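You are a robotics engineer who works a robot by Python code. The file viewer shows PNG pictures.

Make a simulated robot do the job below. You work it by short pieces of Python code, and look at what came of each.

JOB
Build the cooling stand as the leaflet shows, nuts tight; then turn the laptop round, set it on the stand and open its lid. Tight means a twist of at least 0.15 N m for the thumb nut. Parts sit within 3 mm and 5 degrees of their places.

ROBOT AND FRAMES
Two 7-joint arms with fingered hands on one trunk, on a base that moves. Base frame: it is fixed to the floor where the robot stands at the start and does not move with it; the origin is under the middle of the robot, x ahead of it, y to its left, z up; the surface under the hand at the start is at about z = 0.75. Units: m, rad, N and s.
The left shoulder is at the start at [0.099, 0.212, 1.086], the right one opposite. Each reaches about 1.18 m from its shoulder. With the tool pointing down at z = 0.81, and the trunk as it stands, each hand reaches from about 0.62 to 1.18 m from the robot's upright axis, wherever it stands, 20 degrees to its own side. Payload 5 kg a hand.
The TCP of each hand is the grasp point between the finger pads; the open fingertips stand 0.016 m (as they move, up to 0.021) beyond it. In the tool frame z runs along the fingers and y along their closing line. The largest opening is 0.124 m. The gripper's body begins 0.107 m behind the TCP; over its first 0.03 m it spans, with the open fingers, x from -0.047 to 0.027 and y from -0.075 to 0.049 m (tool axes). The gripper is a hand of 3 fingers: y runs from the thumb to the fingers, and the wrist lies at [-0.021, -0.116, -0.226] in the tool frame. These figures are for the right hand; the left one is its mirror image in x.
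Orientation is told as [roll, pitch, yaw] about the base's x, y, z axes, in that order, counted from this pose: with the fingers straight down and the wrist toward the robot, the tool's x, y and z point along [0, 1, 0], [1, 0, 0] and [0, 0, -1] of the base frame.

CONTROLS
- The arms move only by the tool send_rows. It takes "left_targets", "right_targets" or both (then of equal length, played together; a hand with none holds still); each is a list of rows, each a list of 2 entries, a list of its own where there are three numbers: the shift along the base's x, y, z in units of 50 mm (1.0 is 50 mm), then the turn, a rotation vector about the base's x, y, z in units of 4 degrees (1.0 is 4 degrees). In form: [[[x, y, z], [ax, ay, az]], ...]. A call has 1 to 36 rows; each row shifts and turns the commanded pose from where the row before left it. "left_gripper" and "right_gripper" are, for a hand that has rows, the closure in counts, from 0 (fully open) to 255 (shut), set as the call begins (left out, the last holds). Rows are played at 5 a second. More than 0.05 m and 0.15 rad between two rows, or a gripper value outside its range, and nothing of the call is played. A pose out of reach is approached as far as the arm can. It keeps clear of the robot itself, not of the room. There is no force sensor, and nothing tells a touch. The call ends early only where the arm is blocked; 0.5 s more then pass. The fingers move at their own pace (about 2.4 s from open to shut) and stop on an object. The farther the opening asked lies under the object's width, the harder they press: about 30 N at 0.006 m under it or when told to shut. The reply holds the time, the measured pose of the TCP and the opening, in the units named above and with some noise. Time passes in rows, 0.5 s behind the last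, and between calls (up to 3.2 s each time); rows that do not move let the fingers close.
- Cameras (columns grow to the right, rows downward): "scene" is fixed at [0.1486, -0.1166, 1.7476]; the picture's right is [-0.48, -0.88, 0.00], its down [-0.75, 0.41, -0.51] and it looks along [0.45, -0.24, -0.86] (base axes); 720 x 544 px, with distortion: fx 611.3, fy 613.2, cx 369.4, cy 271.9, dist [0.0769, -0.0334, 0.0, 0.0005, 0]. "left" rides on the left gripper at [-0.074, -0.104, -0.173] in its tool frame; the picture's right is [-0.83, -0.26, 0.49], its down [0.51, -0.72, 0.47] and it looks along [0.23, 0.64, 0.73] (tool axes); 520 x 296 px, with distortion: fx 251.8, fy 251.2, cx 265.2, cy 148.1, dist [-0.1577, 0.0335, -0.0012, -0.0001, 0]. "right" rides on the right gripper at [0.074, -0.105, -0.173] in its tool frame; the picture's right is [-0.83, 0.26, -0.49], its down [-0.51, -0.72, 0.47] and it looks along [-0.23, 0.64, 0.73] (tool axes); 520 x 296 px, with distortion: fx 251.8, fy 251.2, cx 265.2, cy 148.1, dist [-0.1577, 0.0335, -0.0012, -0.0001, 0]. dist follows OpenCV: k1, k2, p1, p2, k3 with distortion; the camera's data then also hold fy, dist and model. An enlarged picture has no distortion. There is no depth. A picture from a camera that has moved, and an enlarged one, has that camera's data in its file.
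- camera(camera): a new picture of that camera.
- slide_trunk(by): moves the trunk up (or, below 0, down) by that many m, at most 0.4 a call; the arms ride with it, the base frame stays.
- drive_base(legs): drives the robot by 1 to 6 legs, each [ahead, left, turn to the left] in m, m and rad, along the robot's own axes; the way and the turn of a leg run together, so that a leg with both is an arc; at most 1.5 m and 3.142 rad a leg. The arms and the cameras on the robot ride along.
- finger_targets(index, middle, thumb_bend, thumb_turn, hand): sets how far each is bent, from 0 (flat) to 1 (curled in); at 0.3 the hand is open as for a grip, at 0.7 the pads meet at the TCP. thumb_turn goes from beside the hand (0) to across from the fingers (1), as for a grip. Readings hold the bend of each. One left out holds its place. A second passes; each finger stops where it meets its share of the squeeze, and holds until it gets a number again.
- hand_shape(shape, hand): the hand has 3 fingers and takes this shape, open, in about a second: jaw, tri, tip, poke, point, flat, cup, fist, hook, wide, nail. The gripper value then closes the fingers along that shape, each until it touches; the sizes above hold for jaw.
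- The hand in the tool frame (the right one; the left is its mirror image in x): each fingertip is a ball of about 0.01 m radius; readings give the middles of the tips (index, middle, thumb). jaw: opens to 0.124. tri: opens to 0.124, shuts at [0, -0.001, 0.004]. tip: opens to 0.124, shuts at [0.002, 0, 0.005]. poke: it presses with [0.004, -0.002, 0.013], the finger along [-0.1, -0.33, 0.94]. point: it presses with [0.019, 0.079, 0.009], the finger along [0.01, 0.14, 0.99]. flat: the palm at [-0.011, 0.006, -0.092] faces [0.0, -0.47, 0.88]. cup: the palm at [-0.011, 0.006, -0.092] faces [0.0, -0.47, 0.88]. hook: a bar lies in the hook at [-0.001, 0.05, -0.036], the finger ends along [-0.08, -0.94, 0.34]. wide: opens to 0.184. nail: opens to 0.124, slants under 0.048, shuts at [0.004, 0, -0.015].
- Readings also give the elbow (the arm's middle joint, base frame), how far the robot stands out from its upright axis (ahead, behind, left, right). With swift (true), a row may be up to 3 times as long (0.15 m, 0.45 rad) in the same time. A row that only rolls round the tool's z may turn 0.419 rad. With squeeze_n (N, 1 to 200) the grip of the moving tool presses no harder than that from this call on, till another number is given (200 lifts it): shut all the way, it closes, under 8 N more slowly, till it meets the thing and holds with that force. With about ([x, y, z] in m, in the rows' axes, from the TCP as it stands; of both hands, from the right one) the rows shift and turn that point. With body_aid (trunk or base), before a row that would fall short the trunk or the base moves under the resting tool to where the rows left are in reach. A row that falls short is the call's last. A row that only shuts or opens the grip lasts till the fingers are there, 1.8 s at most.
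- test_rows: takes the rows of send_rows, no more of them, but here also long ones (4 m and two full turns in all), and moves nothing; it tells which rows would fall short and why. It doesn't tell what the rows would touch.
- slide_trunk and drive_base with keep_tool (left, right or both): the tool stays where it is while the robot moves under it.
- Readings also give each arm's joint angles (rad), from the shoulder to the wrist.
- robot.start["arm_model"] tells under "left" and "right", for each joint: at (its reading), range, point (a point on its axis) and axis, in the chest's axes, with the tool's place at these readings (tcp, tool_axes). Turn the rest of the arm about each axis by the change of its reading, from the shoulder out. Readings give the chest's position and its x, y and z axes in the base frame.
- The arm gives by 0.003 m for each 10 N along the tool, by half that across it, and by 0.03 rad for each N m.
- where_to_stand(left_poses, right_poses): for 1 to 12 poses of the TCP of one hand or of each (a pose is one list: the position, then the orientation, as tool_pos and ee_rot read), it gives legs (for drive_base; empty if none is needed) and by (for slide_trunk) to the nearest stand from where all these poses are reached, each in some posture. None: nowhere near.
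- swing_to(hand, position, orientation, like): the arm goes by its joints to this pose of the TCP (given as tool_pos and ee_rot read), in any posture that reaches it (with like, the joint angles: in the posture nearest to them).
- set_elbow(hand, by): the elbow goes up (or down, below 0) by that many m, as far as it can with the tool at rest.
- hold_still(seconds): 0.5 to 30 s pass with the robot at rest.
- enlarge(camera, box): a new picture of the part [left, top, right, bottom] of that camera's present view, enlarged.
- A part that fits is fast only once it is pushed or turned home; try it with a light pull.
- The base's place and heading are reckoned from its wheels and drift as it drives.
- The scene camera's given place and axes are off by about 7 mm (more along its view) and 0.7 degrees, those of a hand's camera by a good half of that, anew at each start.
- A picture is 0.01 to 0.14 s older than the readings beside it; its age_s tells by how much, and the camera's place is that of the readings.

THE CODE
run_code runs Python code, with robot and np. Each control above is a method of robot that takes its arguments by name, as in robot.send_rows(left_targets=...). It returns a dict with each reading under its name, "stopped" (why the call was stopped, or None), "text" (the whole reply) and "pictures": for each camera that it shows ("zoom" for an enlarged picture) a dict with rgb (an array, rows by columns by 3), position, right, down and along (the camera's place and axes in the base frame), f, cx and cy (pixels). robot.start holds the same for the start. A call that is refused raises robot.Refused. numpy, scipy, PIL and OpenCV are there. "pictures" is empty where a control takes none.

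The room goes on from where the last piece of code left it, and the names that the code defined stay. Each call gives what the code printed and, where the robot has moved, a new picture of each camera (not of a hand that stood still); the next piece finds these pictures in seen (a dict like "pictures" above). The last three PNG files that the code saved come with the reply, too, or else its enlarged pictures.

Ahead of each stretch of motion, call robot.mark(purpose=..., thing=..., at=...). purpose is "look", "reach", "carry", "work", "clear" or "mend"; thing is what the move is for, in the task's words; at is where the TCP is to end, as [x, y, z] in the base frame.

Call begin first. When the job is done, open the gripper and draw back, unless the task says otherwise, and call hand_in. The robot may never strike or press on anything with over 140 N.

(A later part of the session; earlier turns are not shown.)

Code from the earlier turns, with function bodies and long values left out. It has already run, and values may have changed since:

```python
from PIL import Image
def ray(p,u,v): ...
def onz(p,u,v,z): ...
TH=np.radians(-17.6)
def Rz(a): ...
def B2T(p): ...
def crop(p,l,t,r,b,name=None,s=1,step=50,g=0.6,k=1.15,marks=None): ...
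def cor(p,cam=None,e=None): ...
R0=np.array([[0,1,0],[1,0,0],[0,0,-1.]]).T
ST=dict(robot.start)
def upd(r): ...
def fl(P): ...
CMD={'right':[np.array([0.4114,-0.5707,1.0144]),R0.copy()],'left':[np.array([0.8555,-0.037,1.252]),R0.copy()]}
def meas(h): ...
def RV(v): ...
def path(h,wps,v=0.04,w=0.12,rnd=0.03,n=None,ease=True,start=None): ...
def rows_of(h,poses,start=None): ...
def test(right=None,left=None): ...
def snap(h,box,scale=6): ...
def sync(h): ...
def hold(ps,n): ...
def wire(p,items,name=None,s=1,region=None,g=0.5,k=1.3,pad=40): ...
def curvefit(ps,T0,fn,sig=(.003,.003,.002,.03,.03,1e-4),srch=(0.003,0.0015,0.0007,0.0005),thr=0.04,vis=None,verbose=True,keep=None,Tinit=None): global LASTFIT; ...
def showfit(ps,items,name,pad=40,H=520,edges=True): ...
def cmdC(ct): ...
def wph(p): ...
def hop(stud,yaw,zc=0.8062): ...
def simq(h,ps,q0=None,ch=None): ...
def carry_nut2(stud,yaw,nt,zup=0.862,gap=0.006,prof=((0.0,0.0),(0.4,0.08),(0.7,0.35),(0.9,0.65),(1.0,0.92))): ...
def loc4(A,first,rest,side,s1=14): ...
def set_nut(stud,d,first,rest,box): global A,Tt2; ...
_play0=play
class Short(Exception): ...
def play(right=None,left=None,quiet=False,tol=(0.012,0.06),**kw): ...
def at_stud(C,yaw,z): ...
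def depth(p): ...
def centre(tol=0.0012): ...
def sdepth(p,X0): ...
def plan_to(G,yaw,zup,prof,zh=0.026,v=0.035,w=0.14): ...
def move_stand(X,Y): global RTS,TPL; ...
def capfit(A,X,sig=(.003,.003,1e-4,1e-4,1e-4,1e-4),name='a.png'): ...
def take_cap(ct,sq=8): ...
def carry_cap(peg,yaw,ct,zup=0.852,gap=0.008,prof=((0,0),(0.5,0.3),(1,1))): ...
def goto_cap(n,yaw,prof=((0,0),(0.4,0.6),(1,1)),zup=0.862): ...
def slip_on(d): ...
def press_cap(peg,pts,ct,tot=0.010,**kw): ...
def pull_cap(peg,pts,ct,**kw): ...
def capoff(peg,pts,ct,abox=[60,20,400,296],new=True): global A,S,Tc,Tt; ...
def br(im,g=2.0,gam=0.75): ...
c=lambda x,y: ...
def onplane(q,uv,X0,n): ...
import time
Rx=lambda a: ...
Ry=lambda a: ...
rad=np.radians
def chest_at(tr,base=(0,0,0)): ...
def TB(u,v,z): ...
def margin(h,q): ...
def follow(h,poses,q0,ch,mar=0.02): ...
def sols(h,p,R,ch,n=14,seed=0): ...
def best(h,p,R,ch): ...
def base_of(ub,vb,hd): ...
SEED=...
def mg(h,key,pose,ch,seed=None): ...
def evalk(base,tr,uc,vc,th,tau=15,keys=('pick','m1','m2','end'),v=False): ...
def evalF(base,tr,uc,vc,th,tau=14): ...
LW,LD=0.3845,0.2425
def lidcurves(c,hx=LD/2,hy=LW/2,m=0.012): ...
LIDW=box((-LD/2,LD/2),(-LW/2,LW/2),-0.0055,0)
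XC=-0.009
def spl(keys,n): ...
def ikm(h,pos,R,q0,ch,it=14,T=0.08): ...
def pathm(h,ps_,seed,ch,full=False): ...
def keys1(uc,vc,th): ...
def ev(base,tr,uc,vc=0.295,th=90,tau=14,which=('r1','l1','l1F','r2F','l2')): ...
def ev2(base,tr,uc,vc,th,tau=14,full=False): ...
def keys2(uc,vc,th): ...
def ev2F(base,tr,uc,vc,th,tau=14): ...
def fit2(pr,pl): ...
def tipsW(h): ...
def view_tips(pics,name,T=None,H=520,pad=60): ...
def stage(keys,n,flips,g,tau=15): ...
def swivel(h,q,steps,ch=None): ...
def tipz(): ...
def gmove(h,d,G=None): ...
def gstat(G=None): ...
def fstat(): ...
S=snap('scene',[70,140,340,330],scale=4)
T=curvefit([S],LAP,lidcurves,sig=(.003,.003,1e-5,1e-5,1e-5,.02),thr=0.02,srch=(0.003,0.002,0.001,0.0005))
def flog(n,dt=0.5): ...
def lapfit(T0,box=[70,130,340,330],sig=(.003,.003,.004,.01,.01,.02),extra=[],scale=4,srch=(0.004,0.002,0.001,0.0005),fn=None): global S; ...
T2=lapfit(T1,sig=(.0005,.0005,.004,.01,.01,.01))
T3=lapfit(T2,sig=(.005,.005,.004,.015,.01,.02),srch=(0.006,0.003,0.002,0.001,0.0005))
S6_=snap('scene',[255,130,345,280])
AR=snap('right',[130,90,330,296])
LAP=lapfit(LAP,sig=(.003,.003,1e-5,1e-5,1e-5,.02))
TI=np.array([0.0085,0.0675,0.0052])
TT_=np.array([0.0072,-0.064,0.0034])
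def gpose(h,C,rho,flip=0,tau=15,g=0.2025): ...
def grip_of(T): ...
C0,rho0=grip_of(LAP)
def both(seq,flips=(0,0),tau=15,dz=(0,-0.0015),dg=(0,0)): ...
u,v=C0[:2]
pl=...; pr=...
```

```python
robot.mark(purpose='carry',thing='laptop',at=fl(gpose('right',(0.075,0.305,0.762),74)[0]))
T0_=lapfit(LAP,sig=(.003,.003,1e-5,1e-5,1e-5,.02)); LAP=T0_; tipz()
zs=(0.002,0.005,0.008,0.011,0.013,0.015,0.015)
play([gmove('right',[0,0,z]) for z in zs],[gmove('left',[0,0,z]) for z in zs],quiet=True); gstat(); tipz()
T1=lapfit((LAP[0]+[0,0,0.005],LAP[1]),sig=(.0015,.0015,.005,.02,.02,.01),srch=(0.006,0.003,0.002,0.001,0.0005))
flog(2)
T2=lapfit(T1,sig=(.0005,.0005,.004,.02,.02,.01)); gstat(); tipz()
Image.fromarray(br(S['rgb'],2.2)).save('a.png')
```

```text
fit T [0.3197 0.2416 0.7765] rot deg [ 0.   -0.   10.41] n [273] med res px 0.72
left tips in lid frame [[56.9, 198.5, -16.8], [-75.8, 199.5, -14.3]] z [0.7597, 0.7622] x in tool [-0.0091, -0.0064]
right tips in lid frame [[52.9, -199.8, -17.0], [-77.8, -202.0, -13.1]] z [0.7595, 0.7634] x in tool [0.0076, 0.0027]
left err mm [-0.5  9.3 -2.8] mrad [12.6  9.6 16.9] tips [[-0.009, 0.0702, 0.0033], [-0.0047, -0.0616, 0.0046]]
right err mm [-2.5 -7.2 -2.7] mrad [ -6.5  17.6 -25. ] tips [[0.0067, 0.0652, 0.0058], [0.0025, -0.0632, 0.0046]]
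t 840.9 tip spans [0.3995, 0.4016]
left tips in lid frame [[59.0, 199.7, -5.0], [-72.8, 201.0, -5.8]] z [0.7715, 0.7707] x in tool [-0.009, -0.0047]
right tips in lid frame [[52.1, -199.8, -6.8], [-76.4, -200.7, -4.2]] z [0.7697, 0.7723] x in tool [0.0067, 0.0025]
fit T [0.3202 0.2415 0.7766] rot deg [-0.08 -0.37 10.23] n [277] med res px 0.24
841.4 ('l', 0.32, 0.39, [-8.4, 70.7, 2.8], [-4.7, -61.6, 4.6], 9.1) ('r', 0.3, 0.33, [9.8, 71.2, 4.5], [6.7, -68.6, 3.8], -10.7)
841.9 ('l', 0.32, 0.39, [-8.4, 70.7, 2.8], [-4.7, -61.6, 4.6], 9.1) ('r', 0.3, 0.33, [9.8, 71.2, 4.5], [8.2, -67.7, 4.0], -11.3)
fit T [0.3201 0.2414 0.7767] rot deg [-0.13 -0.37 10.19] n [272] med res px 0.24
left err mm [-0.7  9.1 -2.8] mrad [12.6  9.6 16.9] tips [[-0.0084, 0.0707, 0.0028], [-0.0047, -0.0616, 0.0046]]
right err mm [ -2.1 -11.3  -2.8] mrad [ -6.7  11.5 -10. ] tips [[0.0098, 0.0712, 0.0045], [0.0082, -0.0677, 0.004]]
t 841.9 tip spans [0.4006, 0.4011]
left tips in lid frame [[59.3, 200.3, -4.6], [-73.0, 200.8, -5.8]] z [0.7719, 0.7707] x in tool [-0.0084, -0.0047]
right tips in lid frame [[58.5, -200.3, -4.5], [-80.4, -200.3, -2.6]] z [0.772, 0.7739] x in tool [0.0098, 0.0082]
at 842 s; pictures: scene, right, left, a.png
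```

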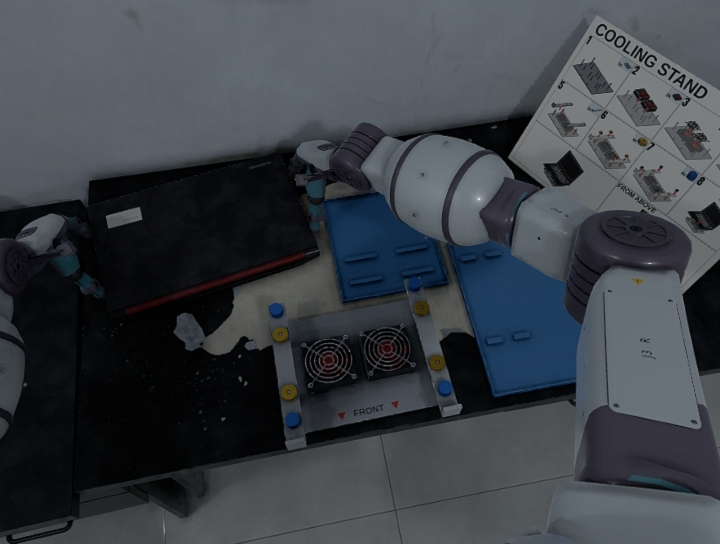

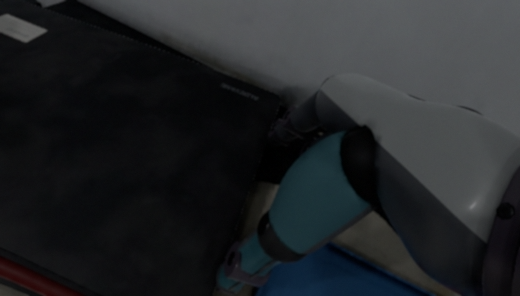

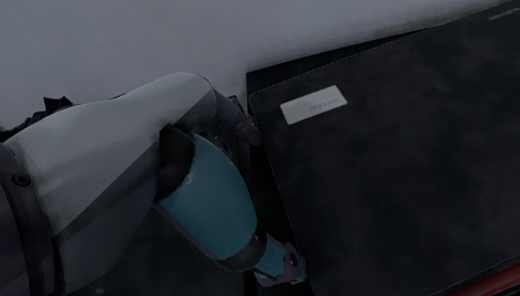

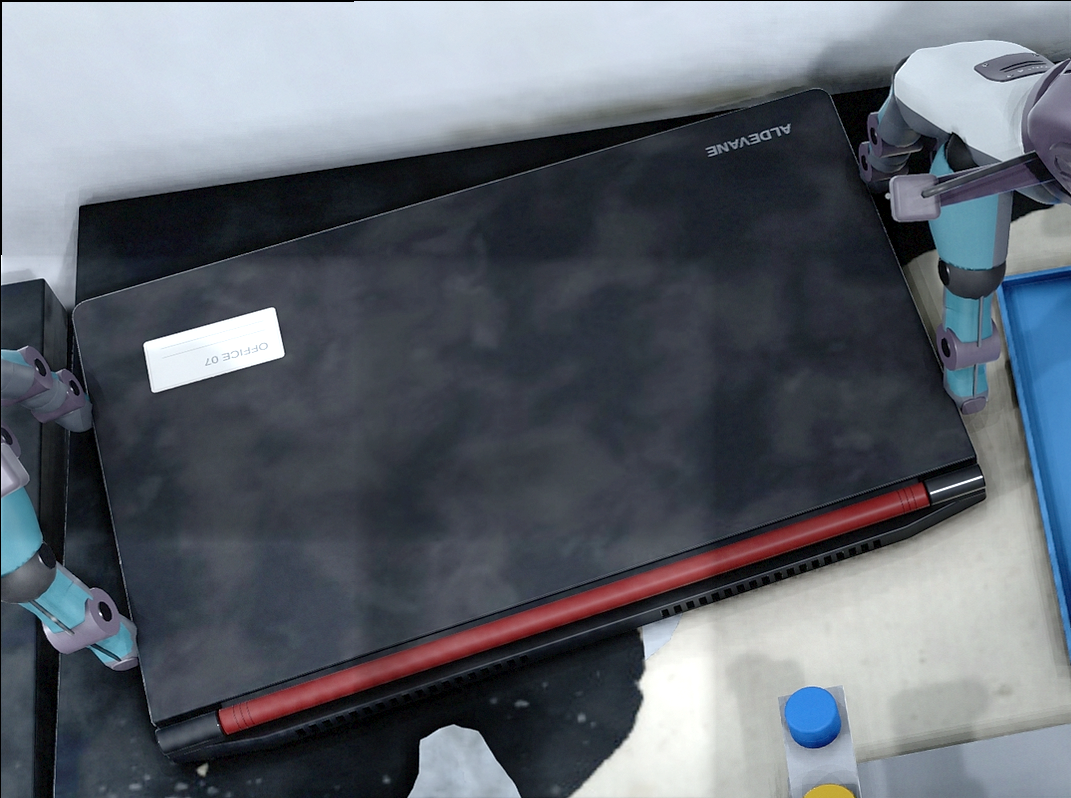

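```python
robot.mark(purpose='mend',thing='laptop',at=fl(CMD['right'][0]-[0,0,0.012]))
def line():
    o=[]
    for h in ('left','right'):
        p,R=meas(h); e=1000*LAP[1].T@(p-CMD[h][0]); et=1000*R.T@(p-CMD[h][0]); o.append('%s err %s tool %s tipz %s y %s'%(h[0],e.round(1),et.round(1),[round(float(X[2]),4) for X in tipsW(h)],[round(1000*ST[h+'_fingertips'][k][1],1) for k in (0,2)]))
    print(ST['time_s'],' | '.join(o))
line()
for k in range(4):
    play([gmove('right',[0,0,-0.003])],[gmove('left',[0,0,-0.003])],quiet=True); line()
```

```text
841.9 l err [-0.7  9.1 -2.8] tool [ 9.6 -0.5  0.5] tipz [0.7719, 0.7707] y [70.7, -61.6] | r err [ -2.1 -11.3  -2.8] tool [-11.7  -1.9  -0.1] tipz [0.772, 0.7739] y [71.2, -67.7]
842.3 l err [-0.8  9.2 -0.1] tool [ 9.  -0.7 -2.1] tipz [0.7716, 0.7703] y [70.7, -61.6] | r err [ -1.5 -11.4  -0.2] tool [-11.1  -1.4  -2.7] tipz [0.7726, 0.7727] y [69.8, -70.0]
842.9 l err [-0.6  6.   4.2] tool [ 4.8 -0.6 -5.6] tipz [0.7721, 0.7724] y [69.2, -63.1] | r err [ -1.7 -10.6   2.1] tool [-9.8 -1.6 -4.7] tipz [0.7718, 0.7721] y [71.1, -70.0]
843.6 l err [-1.   8.3  3.5] tool [ 7.1 -0.9 -5.5] tipz [0.7675, 0.7698] y [64.2, -66.4] | r err [-5.1 -6.2 -0. ] tool [-6.1 -5.  -1.6] tipz [0.7679, 0.7665] y [74.9, -58.6]
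844.3 l err [-0.5  8.5  5.3] tool [ 6.9 -0.4 -7.3] tipz [0.768, 0.7661] y [68.9, -63.5] | r err [-2.9 -7.4  0.9] tool [-7.  -2.6 -2.8] tipz [0.7662, 0.7631] y [76.8, -64.2]
at 844 s; pictures: scene, right, left
```

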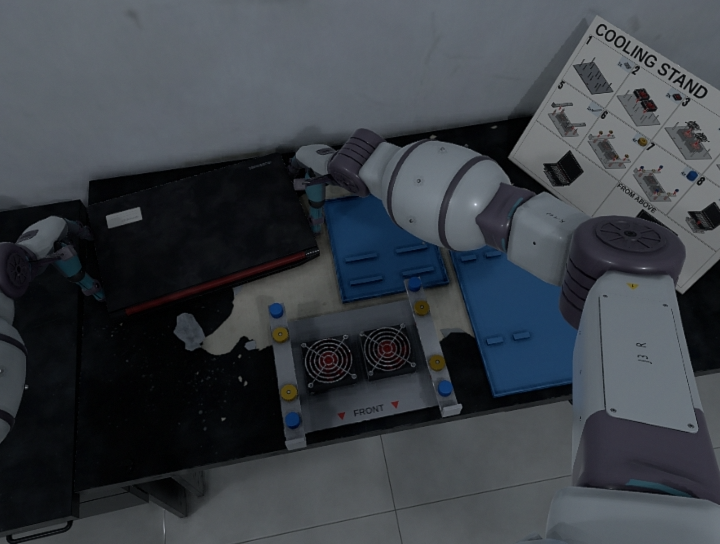

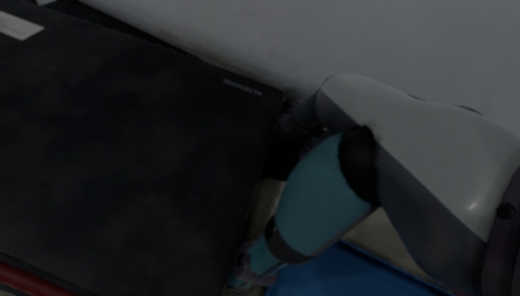

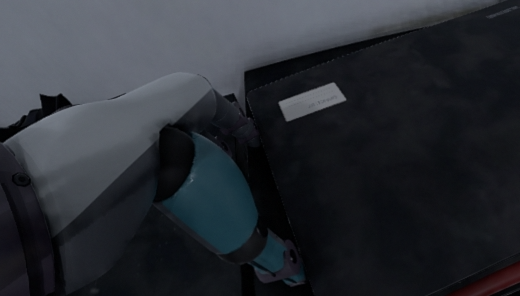

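```python
pr=[gmove('right',[0,-y,0.0005]) for y in (0.004,0.008,0.0105,0.0105)]; pl=[gmove('left',[0,y,0.001]) for y in (0.004,0.008,0.0105,0.0105)]
play(pr,pl,quiet=True); line(); fstat()
LAP=lapfit(LAP,sig=(.003,.003,1e-5,1e-5,1e-5,.02))
S=snap('scene',[0,330,330,544],scale=4); Image.fromarray(br(S['rgb'],2.0)).save('a.png')
AL=snap('left',[150,40,400,296]); Image.fromarray(br(AL['rgb'],2.5)).save('b.png')
```

```text
845.7 l err [-1.1 -0.4  2. ] tool [-0.9 -1.1 -1.8] tipz [0.7646, 0.7653] y [71.6, -62.9] | r err [-0.4 -4.1 -0.8] tool [-4.2 -0.3 -0.3] tipz [0.7679, 0.766] y [78.5, -64.6]
t 845.7 [('left', [0.3, 0.93, 0.35, 0.96], 0.1186, [[-0.0071, 0.0716, 0.0042], [-0.0068, -0.0629, 0.0039]]), ('right', [0.25, 0.93, 0.38, 0.99], 0.1278, [[0.0163, 0.0785, 0.001], [0.0091, -0.0646, 0.0023]])]
fit T [0.3201 0.2414 0.7765] rot deg [ 0.   -0.   10.26] n [280] med res px 0.71
at 846 s; pictures: scene, right, a.png, b.png
```

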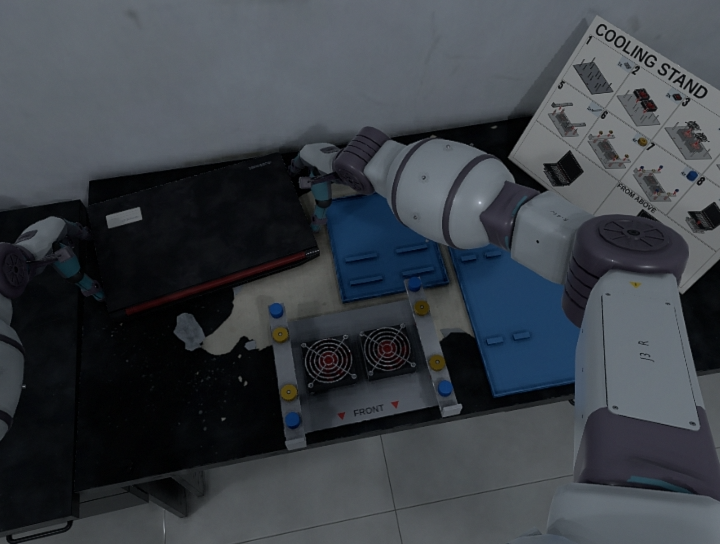

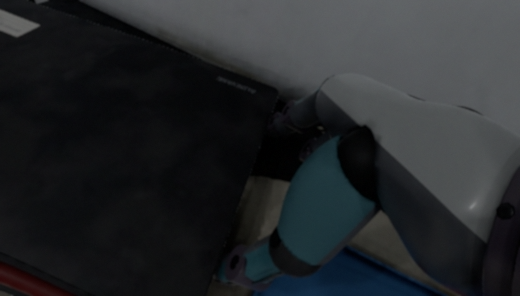

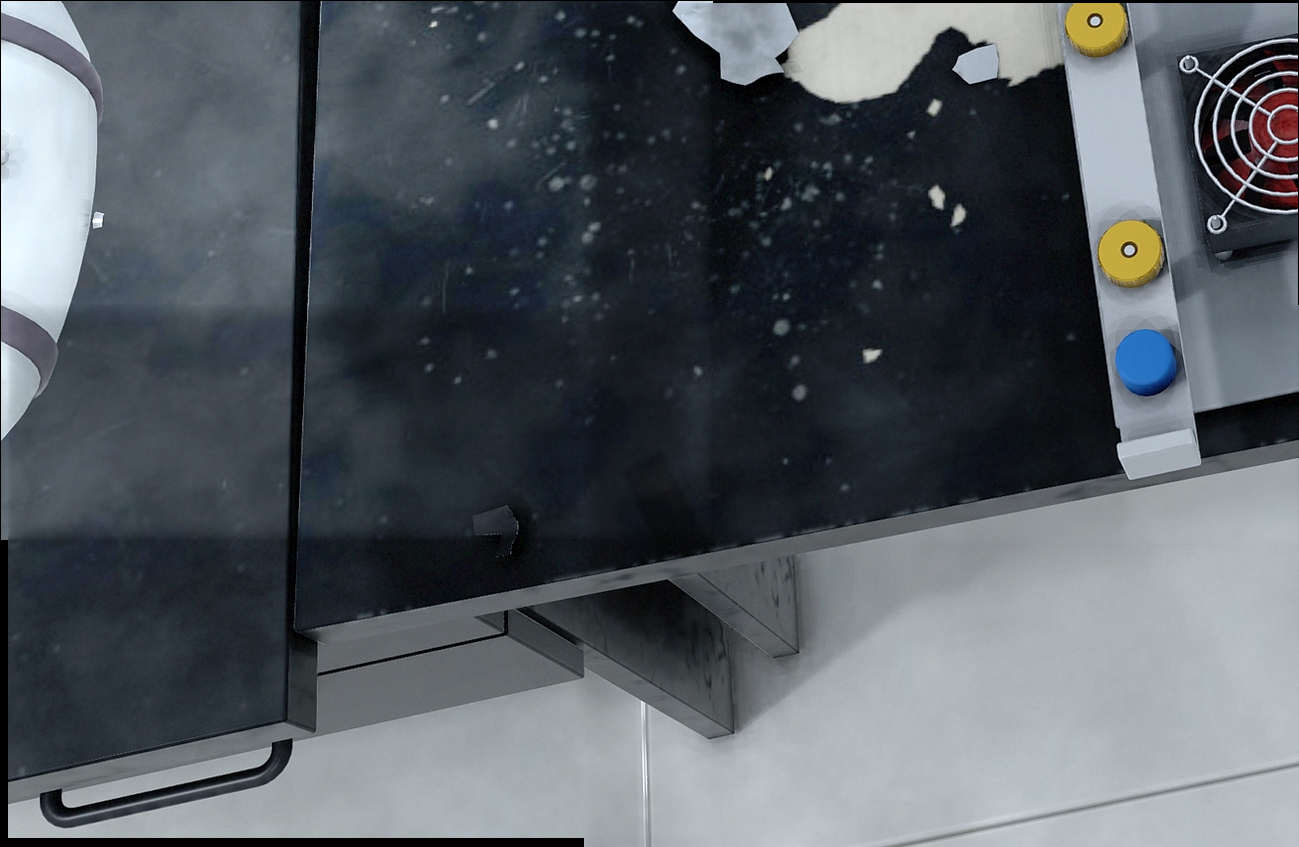

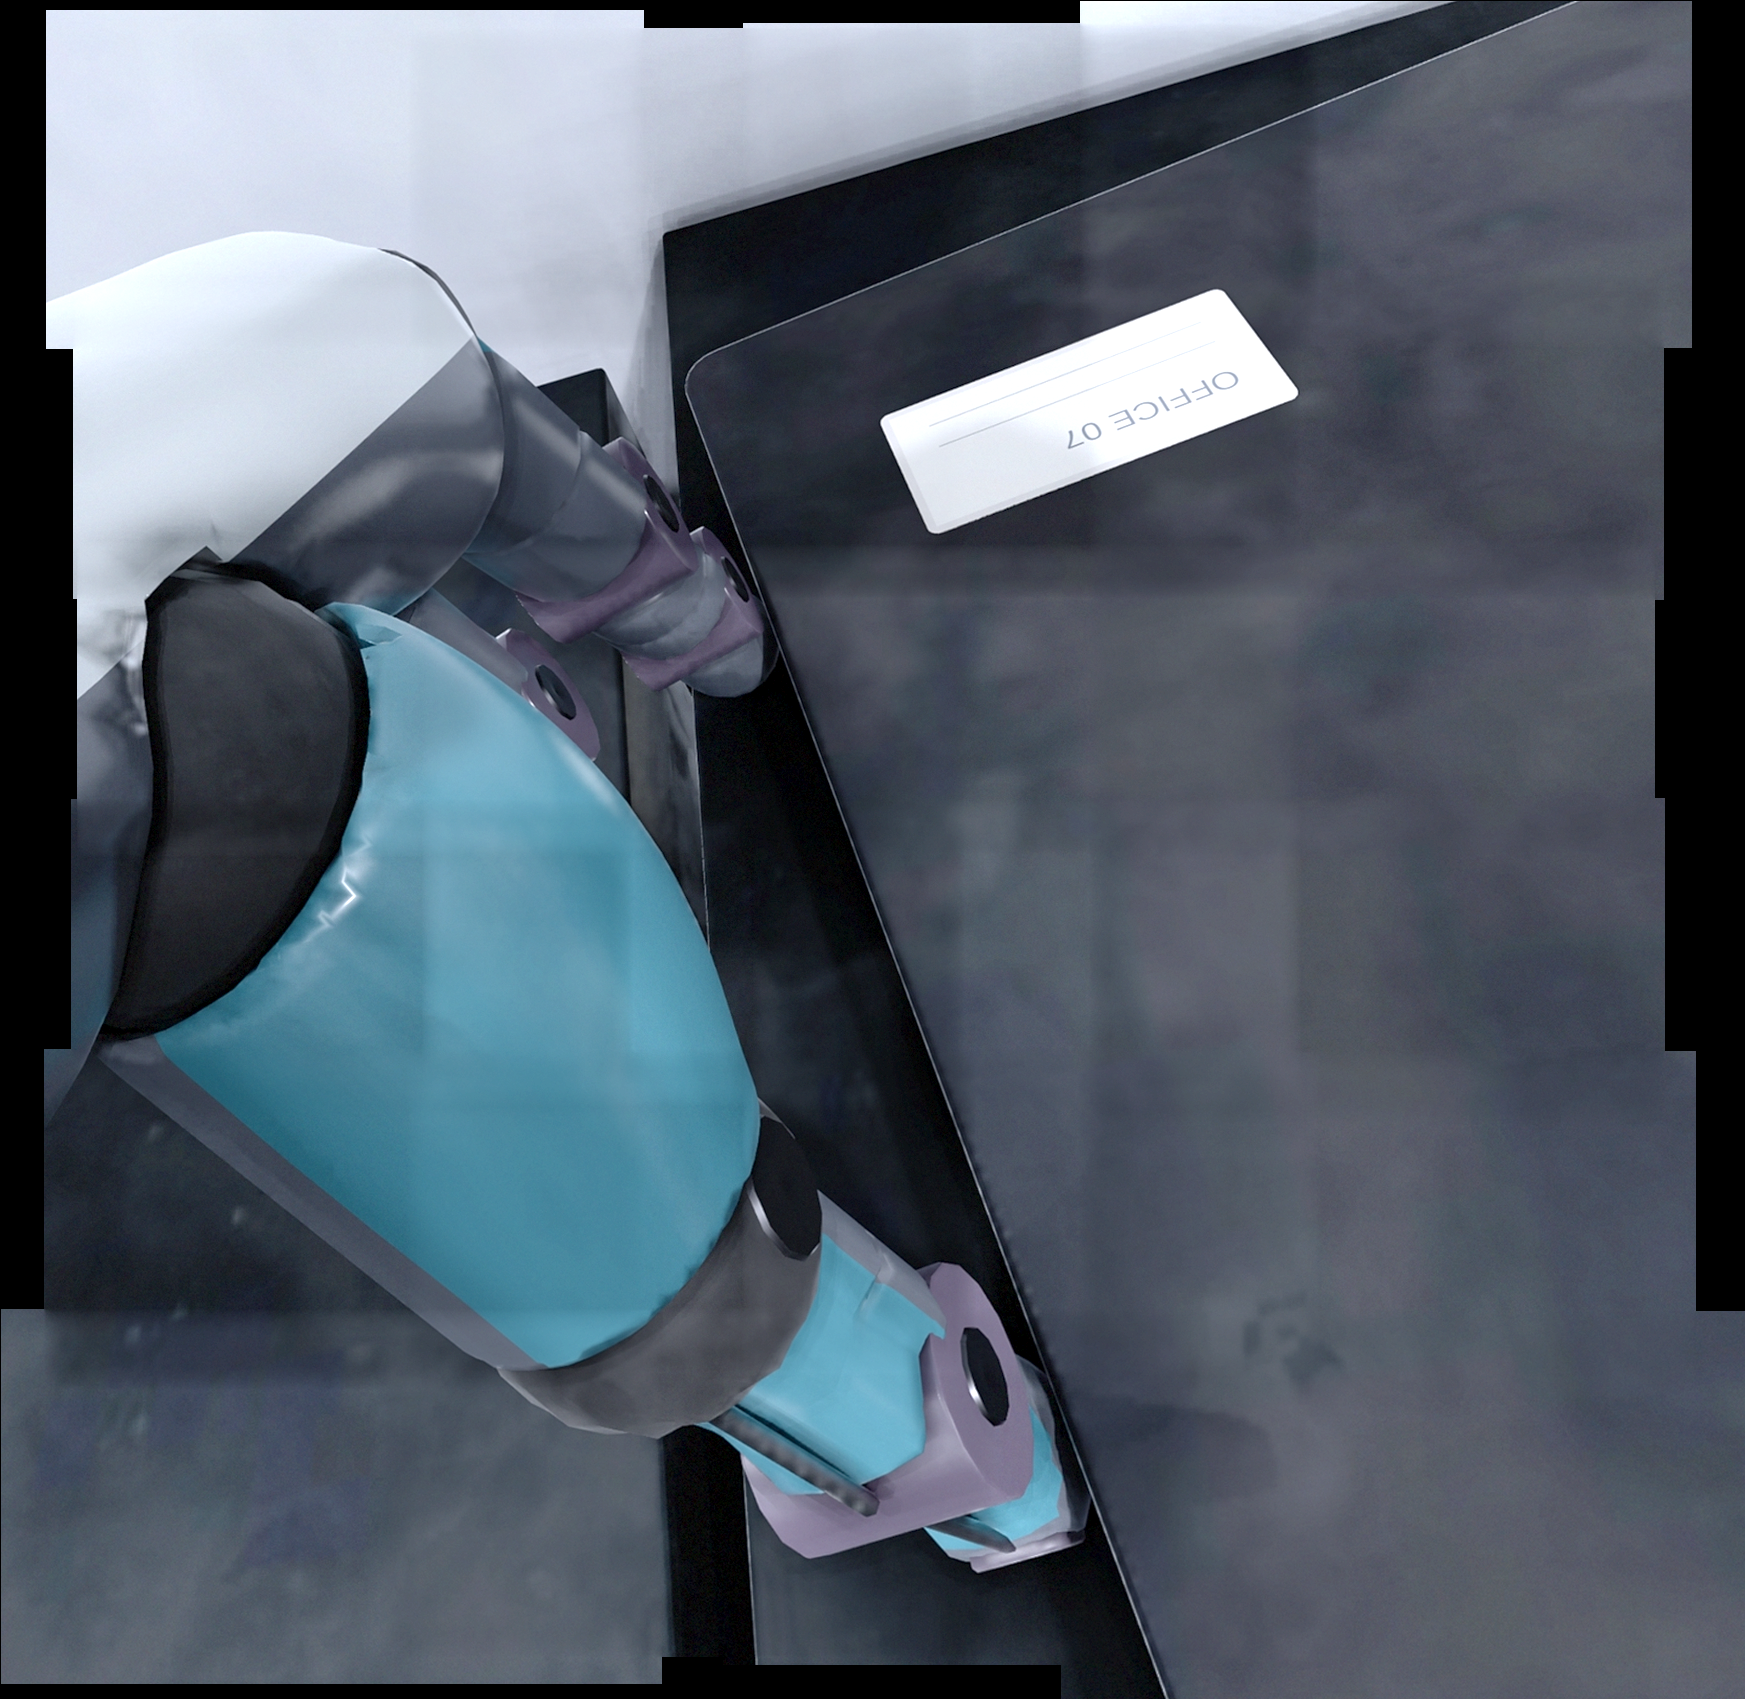

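```python
q=cor(S)
for nm,uv,z in [('table FL',(294,629),0.751),('edge',(700,553),0.751),('edge',(1100,477),0.751),('edge',(1280,443),0.751),('cab corner',(287,721),0.751),('cab edge',(10,779),0.751),('handle',(270,776),0.70),('scrap',(497,528),0.751)]: print(nm,B2T(onz(q,*uv,z)))
o,d=ray(q,318,641); X=onz(q,294,629,0.751); t=((X-o)[:2]@d[:2])/(d[:2]@d[:2]); print('table underside z',(o+t*d)[2].round(3))
TI=np.array([0.0003,0.0705,0.0032]); TT_=np.array([0,-0.0726,0.0017])
def cradle(h,T,flip,tau,s=0.014,dg=0.0):
    """hand pose that carries the bottom edge of a short side; T = frame at the bottom centre, x along the sides, y toward the left hand"""
    sg=1 if h=='right' else -1; G=T[1]; t=rad(tau); R=G@Rx(sg*t)@Rz(np.pi*flip)@R0
    I,Th=TI*[sg,1,1],TT_*[sg,1,1]; out=0.009*np.cos(t)-s*np.sin(t); dn=0.009*np.sin(t)+s*np.cos(t)
    return T[0]+G@[0,-sg*(LW/2+out+dg),-dn]-R@(I+Th)/2,R
def TL(u,v,z,rho,roll=0): return TB(u,v,z),Rz(TH+rad(rho))@Rx(rad(roll))
def evc(base,tr,Ts,tau,seeds=('m2','m2'),rev=False):
    ch=chest_at(tr,base); Ts=Ts[::-1] if rev else Ts
    return pathm('right',[cradle('right',T,1,tau) for T in Ts],SEED['right',seeds[0]],ch,True)[:2],pathm('left',[cradle('left',T,0,tau) for T in Ts],SEED['left',seeds[1]],ch,True)[:2]
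pick=[TL(-0.10,0.295,0.753,-90),TL(-0.16,0.295,0.753,-90),TL(-0.16,0.295,0.747,-90,9),TL(-0.16,0.295,0.78,-90),TL(-0.16,0.295,0.86,-90)]
t0=time.time(); res=[]
for tau in (25,):
  for tr in (0.1,0.18,0.25):
    for dist in (0.56,0.62,0.68):
        for br_ in (0,-15,-30,-45):
            for dh in (-20,0,20):
                ub,vb=-0.15-dist*np.cos(rad(br_)),0.295-dist*np.sin(rad(br_))
                res.append(((tau,tr,round(ub,2),round(vb,2),br_+dh),evc(base_of(ub,vb,br_+dh),tr,pick,tau)))
for a,r in sorted(res,key=lambda x:-min(x[1][0][0],x[1][1][0]))[:16]: print('  ',[float(x) for x in a],r)
print(time.time()-t0)
```

```text
table FL [-0.1196  0.4595  0.751 ]
edge [-0.1201  0.3023  0.751 ]
edge [-0.1202  0.1429  0.751 ]
edge [-0.1203  0.0696  0.751 ]
cab corner [-0.1539  0.4606  0.751 ]
cab edge [-0.1555  0.5632  0.751 ]
handle [-0.162   0.4876  0.7   ]
scrap [-0.0951  0.3815  0.751 ]
table underside z 0.728
   [25.0, 0.18, -0.63, 0.78, -65.0] ((0.7, 4), (0.8, 5))
   [25.0, 0.25, -0.63, 0.78, -65.0] ((0.7, 7), (0.81, 5))
   [25.0, 0.25, -0.59, 0.73, -65.0] ((0.68, 4), (0.8, 5))
   [25.0, 0.1, -0.63, 0.78, -65.0] ((0.58, 4), (0.8, 5))
   [25.0, 0.18, -0.59, 0.73, -65.0] ((0.54, 4), (0.8, 5))
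   [25.0, 0.25, -0.55, 0.69, -65.0] ((0.53, 4), (0.8, 5))
   [25.0, 0.18, -0.74, 0.64, -50.0] ((0.51, 4), (0.69, 4))
   [25.0, 0.18, -0.63, 0.78, -45.0] ((0.51, 4), (0.75, 4))
   [25.0, 0.25, -0.69, 0.6, -50.0] ((0.5, 4), (0.76, 4))
   [25.0, 0.25, -0.59, 0.73, -45.0] ((0.49, 4), (0.79, 4))
   [25.0, 0.1, -0.59, 0.73, -65.0] ((0.42, 4), (0.72, 4))
   [25.0, 0.18, -0.55, 0.69, -65.0] ((0.4, 4), (0.7, 4))
   [25.0, 0.1, -0.74, 0.64, -50.0] ((0.39, 4), (0.81, 5))
   [25.0, 0.1, -0.63, 0.78, -45.0] ((0.38, 4), (0.93, 5))
   [25.0, 0.18, -0.69, 0.6, -50.0] ((0.37, 4), (0.8, 5))
   [25.0, 0.18, -0.59, 0.73, -45.0] ((0.36, 4), (0.9, 5))
6.420841455459595
at 846 s; pictures: none, as the robot has not moved
```

```python
C0,rho0=grip_of(LAP); u,v=C0[:2]; ZB=0.7645
robot.mark(purpose='work',thing='laptop',at=fl(gpose('right',(0.075,0.30,ZB),78)[0]))
pr,pl=both([(u,v,ZB,rho0,g) for g in (0.2035,0.2,0.197,0.1945,0.1945)])
pr=path('right',[pr[0]],n=4)+pr[1:]; pl=path('left',[pl[0]],n=4)+pl[1:]
pr=[tuple(CMD['right'])]*2+pr; pl=[tuple(CMD['left'])]*2+pl
play(pr,pl,quiet=True,right_gripper=0,left_gripper=0); line(); fstat(); tipz()
def slide(keys,n,g=0.1945,tau=15):
    st=spl(keys,n); pr,pl=both([(k[0],k[1],ZB,k[2],g) for k in st],tau=tau); t=test(pr,pl); assert t.startswith('every'),t
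    play(hold(pr,1),hold(pl,1),quiet=True); return st[-1]
def track(k,box=[60,130,345,420],yaw_lag=0):
    global LAP
    G=Rz(TH+rad(k[2]-yaw_lag)); T=(TB(k[0],k[1],0.7765)-G@[XC,0,0],G)
    LAP=lapfit(T,box,sig=(.015,.008,1e-5,1e-5,1e-5,.08),srch=(0.016,0.010,0.006,0.003,0.0015,0.0007)); c,r=grip_of(LAP)
    print('laptop',c[:2].round(4),round(r,1),'commanded',np.round(k,4),'far corner u %.3f'%max(B2T(LAP[0]+LAP[1]@[LD/2,s*LW/2,0])[0] for s in (-1,1)))
    wire(S,[(LAP,LIDW,(0,255,0))],'a.png',s=1.0,pad=120); line(); tipz()
k=slide([(0,u,v,rho0),(1,0.278,0.252,22)],9); track(k,yaw_lag=2)
```

```text
time_s: 848.3
left_tool_pos: [0.9001, 0.0554, 0.767]
left_ee_rot: [-0.253, 0.005, -0.127]
left_grip_width: 0.1102
left_shape: tip
left_bend: [0.3, 0.93, 0.35, 0.97]
left_fingertips: [[-0.0056, 0.0716, 0.0045], [0.0134, -0.0039, -0.0573], [-0.0039, -0.0674, 0.004]]
left_joint angles: [1.023, 0.218, -0.654, 0.983, 0.628, -0.869, 0.325]
left_elbow: [0.3782, 0.2952, 1.0183]
right_tool_pos: [0.8487, -0.3549, 0.766]
right_ee_rot: [0.255, 0.0, -0.16]
right_grip_width: 0.1104
right_shape: nail
right_ben
Traceback (most recent call last):
  File "code301", line 6, in <module>
    play(pr,pl,quiet=True,right_gripper=0,left_gripper=0); line(); fstat(); tipz()
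    ~~~~^^^^^^^^^^^^^^^^^^^^^^^^^^^^^^^^^^^^^^^^^^^^^^^^^
  File "code205", line 11, in play
    print(r['text'][:500]); raise Short(h)
                            ^^^^^^^^^^^^^^
Short: right
at 848 s; pictures: scene, right, left
```

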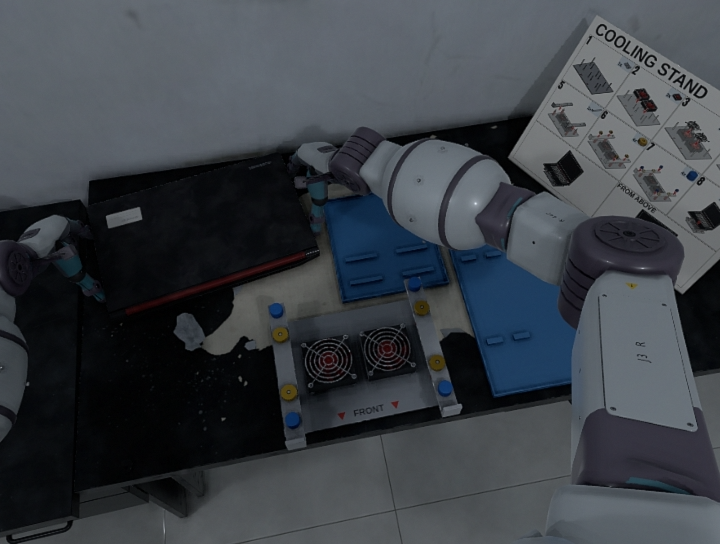

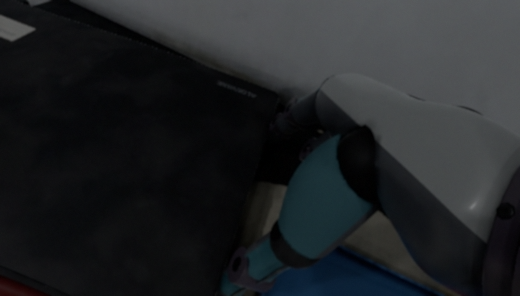

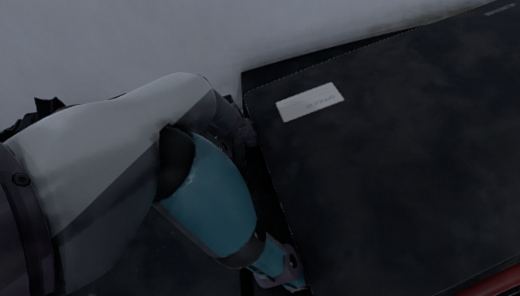

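```python
import inspect
print(ST.get('stopped')); print(ST.get('text'))
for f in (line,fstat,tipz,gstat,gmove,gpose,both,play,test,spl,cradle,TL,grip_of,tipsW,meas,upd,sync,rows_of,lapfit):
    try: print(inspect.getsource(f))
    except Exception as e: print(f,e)
```

```text
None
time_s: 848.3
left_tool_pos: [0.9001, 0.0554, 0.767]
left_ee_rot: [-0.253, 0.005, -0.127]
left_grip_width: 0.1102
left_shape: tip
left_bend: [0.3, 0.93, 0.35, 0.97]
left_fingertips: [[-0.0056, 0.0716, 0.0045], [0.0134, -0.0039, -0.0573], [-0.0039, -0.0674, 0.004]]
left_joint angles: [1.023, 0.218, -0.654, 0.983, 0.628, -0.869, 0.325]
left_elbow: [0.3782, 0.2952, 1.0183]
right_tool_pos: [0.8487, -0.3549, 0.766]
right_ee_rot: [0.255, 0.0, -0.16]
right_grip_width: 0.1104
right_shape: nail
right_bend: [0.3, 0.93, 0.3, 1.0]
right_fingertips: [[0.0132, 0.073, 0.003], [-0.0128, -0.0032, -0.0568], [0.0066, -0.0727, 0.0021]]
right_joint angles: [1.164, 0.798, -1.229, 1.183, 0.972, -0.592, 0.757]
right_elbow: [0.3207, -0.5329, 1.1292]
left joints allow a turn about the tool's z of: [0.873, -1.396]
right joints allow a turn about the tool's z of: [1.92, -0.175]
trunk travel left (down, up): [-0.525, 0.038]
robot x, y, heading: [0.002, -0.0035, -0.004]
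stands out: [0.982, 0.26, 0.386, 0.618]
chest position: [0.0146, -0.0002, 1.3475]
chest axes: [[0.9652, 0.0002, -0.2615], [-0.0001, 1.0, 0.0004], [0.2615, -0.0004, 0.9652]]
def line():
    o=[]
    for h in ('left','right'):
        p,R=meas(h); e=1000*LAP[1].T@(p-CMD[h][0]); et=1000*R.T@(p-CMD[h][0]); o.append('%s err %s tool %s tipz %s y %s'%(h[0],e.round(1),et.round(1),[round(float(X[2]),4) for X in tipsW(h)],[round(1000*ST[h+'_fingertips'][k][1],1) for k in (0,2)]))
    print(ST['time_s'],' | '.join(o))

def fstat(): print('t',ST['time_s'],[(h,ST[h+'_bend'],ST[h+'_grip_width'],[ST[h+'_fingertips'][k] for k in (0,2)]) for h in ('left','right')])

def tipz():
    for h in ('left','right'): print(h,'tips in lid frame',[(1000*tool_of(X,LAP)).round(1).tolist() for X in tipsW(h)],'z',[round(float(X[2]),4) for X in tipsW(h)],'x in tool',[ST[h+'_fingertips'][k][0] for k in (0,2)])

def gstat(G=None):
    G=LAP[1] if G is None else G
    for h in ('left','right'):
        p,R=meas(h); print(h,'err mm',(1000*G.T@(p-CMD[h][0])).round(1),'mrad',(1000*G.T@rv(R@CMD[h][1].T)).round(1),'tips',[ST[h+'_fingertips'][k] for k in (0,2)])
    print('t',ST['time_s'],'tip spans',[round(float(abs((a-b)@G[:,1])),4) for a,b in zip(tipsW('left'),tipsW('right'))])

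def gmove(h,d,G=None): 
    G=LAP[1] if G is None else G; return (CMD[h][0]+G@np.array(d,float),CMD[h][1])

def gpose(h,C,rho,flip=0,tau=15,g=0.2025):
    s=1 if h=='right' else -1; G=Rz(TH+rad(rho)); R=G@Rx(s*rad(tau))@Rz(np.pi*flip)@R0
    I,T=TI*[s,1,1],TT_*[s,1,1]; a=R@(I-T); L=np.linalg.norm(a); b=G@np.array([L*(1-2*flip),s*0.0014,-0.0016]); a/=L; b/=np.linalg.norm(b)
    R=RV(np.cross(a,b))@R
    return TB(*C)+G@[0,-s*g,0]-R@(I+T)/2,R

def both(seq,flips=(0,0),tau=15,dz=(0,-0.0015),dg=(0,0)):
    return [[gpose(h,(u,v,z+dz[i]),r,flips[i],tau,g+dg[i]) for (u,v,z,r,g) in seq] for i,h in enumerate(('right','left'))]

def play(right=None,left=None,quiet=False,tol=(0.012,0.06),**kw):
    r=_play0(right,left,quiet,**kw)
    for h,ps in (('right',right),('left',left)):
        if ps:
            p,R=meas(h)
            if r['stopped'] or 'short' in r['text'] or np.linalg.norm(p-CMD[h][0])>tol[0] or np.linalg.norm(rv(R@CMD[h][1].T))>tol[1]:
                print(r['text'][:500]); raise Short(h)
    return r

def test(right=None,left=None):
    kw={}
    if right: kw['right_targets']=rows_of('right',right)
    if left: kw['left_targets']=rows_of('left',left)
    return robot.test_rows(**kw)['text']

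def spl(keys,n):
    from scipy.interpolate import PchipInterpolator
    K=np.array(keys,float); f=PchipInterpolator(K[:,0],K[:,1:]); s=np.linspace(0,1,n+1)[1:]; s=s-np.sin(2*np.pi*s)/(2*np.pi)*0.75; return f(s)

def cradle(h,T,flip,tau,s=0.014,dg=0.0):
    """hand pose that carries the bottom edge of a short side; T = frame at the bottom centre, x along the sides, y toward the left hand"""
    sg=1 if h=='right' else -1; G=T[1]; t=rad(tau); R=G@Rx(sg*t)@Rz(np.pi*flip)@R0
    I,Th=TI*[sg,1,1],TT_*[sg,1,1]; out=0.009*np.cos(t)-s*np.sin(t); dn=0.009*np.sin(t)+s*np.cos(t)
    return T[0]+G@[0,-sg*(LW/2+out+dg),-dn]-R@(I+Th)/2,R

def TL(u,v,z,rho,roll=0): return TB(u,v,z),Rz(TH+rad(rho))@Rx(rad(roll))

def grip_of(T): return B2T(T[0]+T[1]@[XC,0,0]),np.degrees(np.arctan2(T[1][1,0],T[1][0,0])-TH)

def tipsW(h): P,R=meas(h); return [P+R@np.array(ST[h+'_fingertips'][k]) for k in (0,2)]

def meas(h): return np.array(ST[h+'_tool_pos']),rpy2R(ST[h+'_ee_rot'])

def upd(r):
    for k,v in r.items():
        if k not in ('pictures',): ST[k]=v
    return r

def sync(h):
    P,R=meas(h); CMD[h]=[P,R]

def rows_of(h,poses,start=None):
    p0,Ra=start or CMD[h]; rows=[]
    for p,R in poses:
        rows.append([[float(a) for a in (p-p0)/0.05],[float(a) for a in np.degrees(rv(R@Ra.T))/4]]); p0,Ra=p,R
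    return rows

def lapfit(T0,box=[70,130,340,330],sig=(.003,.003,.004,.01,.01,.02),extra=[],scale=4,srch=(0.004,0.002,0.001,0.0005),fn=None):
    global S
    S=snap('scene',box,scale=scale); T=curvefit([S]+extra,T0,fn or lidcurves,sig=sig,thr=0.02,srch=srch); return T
at 848 s; pictures: none, as the robot has not moved
```

```python
line(); fstat(); tipz()
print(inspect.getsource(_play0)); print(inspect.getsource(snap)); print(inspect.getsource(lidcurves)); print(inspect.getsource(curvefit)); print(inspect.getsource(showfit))
print(TI,TT_,XC,LW,LD, CMD['right'][0],CMD['left'][0])
T=lapfit(LAP); print(B2T(T[0]),grip_of(T))
from PIL import Image
S0=snap('scene',None) if False else None
r=robot.camera(camera='scene'); Image.fromarray(r['pictures']['scene']['rgb']).resize((1440,1088),Image.LANCZOS).save('a.png')
Image.fromarray(S['rgb']).save('b.png')
```

```text
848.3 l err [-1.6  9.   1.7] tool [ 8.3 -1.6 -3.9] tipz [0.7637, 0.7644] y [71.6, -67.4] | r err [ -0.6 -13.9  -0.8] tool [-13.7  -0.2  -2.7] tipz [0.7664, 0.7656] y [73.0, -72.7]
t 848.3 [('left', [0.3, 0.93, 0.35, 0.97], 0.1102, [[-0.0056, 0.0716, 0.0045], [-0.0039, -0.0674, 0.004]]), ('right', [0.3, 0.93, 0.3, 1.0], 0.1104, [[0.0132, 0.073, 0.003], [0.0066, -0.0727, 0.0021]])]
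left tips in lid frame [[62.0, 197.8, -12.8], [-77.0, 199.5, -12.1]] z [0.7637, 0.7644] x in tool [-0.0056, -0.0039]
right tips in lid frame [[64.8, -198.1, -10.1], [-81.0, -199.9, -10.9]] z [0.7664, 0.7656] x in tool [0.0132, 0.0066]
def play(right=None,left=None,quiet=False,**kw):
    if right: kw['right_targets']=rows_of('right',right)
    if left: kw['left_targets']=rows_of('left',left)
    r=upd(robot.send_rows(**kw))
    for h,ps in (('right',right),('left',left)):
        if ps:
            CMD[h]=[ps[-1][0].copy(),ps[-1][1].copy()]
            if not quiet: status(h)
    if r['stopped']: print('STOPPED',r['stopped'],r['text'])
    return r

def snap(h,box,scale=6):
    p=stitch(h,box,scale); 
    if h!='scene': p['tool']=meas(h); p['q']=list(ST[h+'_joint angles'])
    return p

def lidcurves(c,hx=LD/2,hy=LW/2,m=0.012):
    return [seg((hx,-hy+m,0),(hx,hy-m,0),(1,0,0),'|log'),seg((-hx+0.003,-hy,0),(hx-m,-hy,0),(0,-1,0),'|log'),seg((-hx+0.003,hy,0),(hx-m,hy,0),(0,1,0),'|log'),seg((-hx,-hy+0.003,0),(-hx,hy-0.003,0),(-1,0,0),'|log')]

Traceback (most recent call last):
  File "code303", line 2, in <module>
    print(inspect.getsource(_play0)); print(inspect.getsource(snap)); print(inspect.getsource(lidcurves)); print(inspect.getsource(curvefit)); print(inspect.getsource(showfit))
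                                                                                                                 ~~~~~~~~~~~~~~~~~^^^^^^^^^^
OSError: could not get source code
at 848 s; pictures: none, as the robot has not moved
```

```python
print(TI,TT_,XC,LW,LD, CMD['right'][0],CMD['left'][0])
T=lapfit(LAP); print(B2T(T[0]),grip_of(T))
from PIL import Image
r=robot.camera(camera='scene'); Image.fromarray(r['pictures']['scene']['rgb']).resize((1440,1088),Image.LANCZOS).save('a.png')
Image.fromarray(S['rgb']).save('b.png')
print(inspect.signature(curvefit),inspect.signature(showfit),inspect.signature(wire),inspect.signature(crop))
```

```text
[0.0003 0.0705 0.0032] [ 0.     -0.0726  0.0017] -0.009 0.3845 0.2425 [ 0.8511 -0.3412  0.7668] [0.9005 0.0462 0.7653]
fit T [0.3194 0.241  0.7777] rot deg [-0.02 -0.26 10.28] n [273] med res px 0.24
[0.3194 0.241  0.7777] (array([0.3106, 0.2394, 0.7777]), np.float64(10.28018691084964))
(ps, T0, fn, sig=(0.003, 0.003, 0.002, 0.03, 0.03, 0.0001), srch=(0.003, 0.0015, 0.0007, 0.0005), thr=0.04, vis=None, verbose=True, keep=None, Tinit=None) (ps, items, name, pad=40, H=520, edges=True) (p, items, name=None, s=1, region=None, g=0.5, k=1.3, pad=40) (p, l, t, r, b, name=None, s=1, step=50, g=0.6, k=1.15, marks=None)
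at 851 s; pictures: a.png, b.png
```

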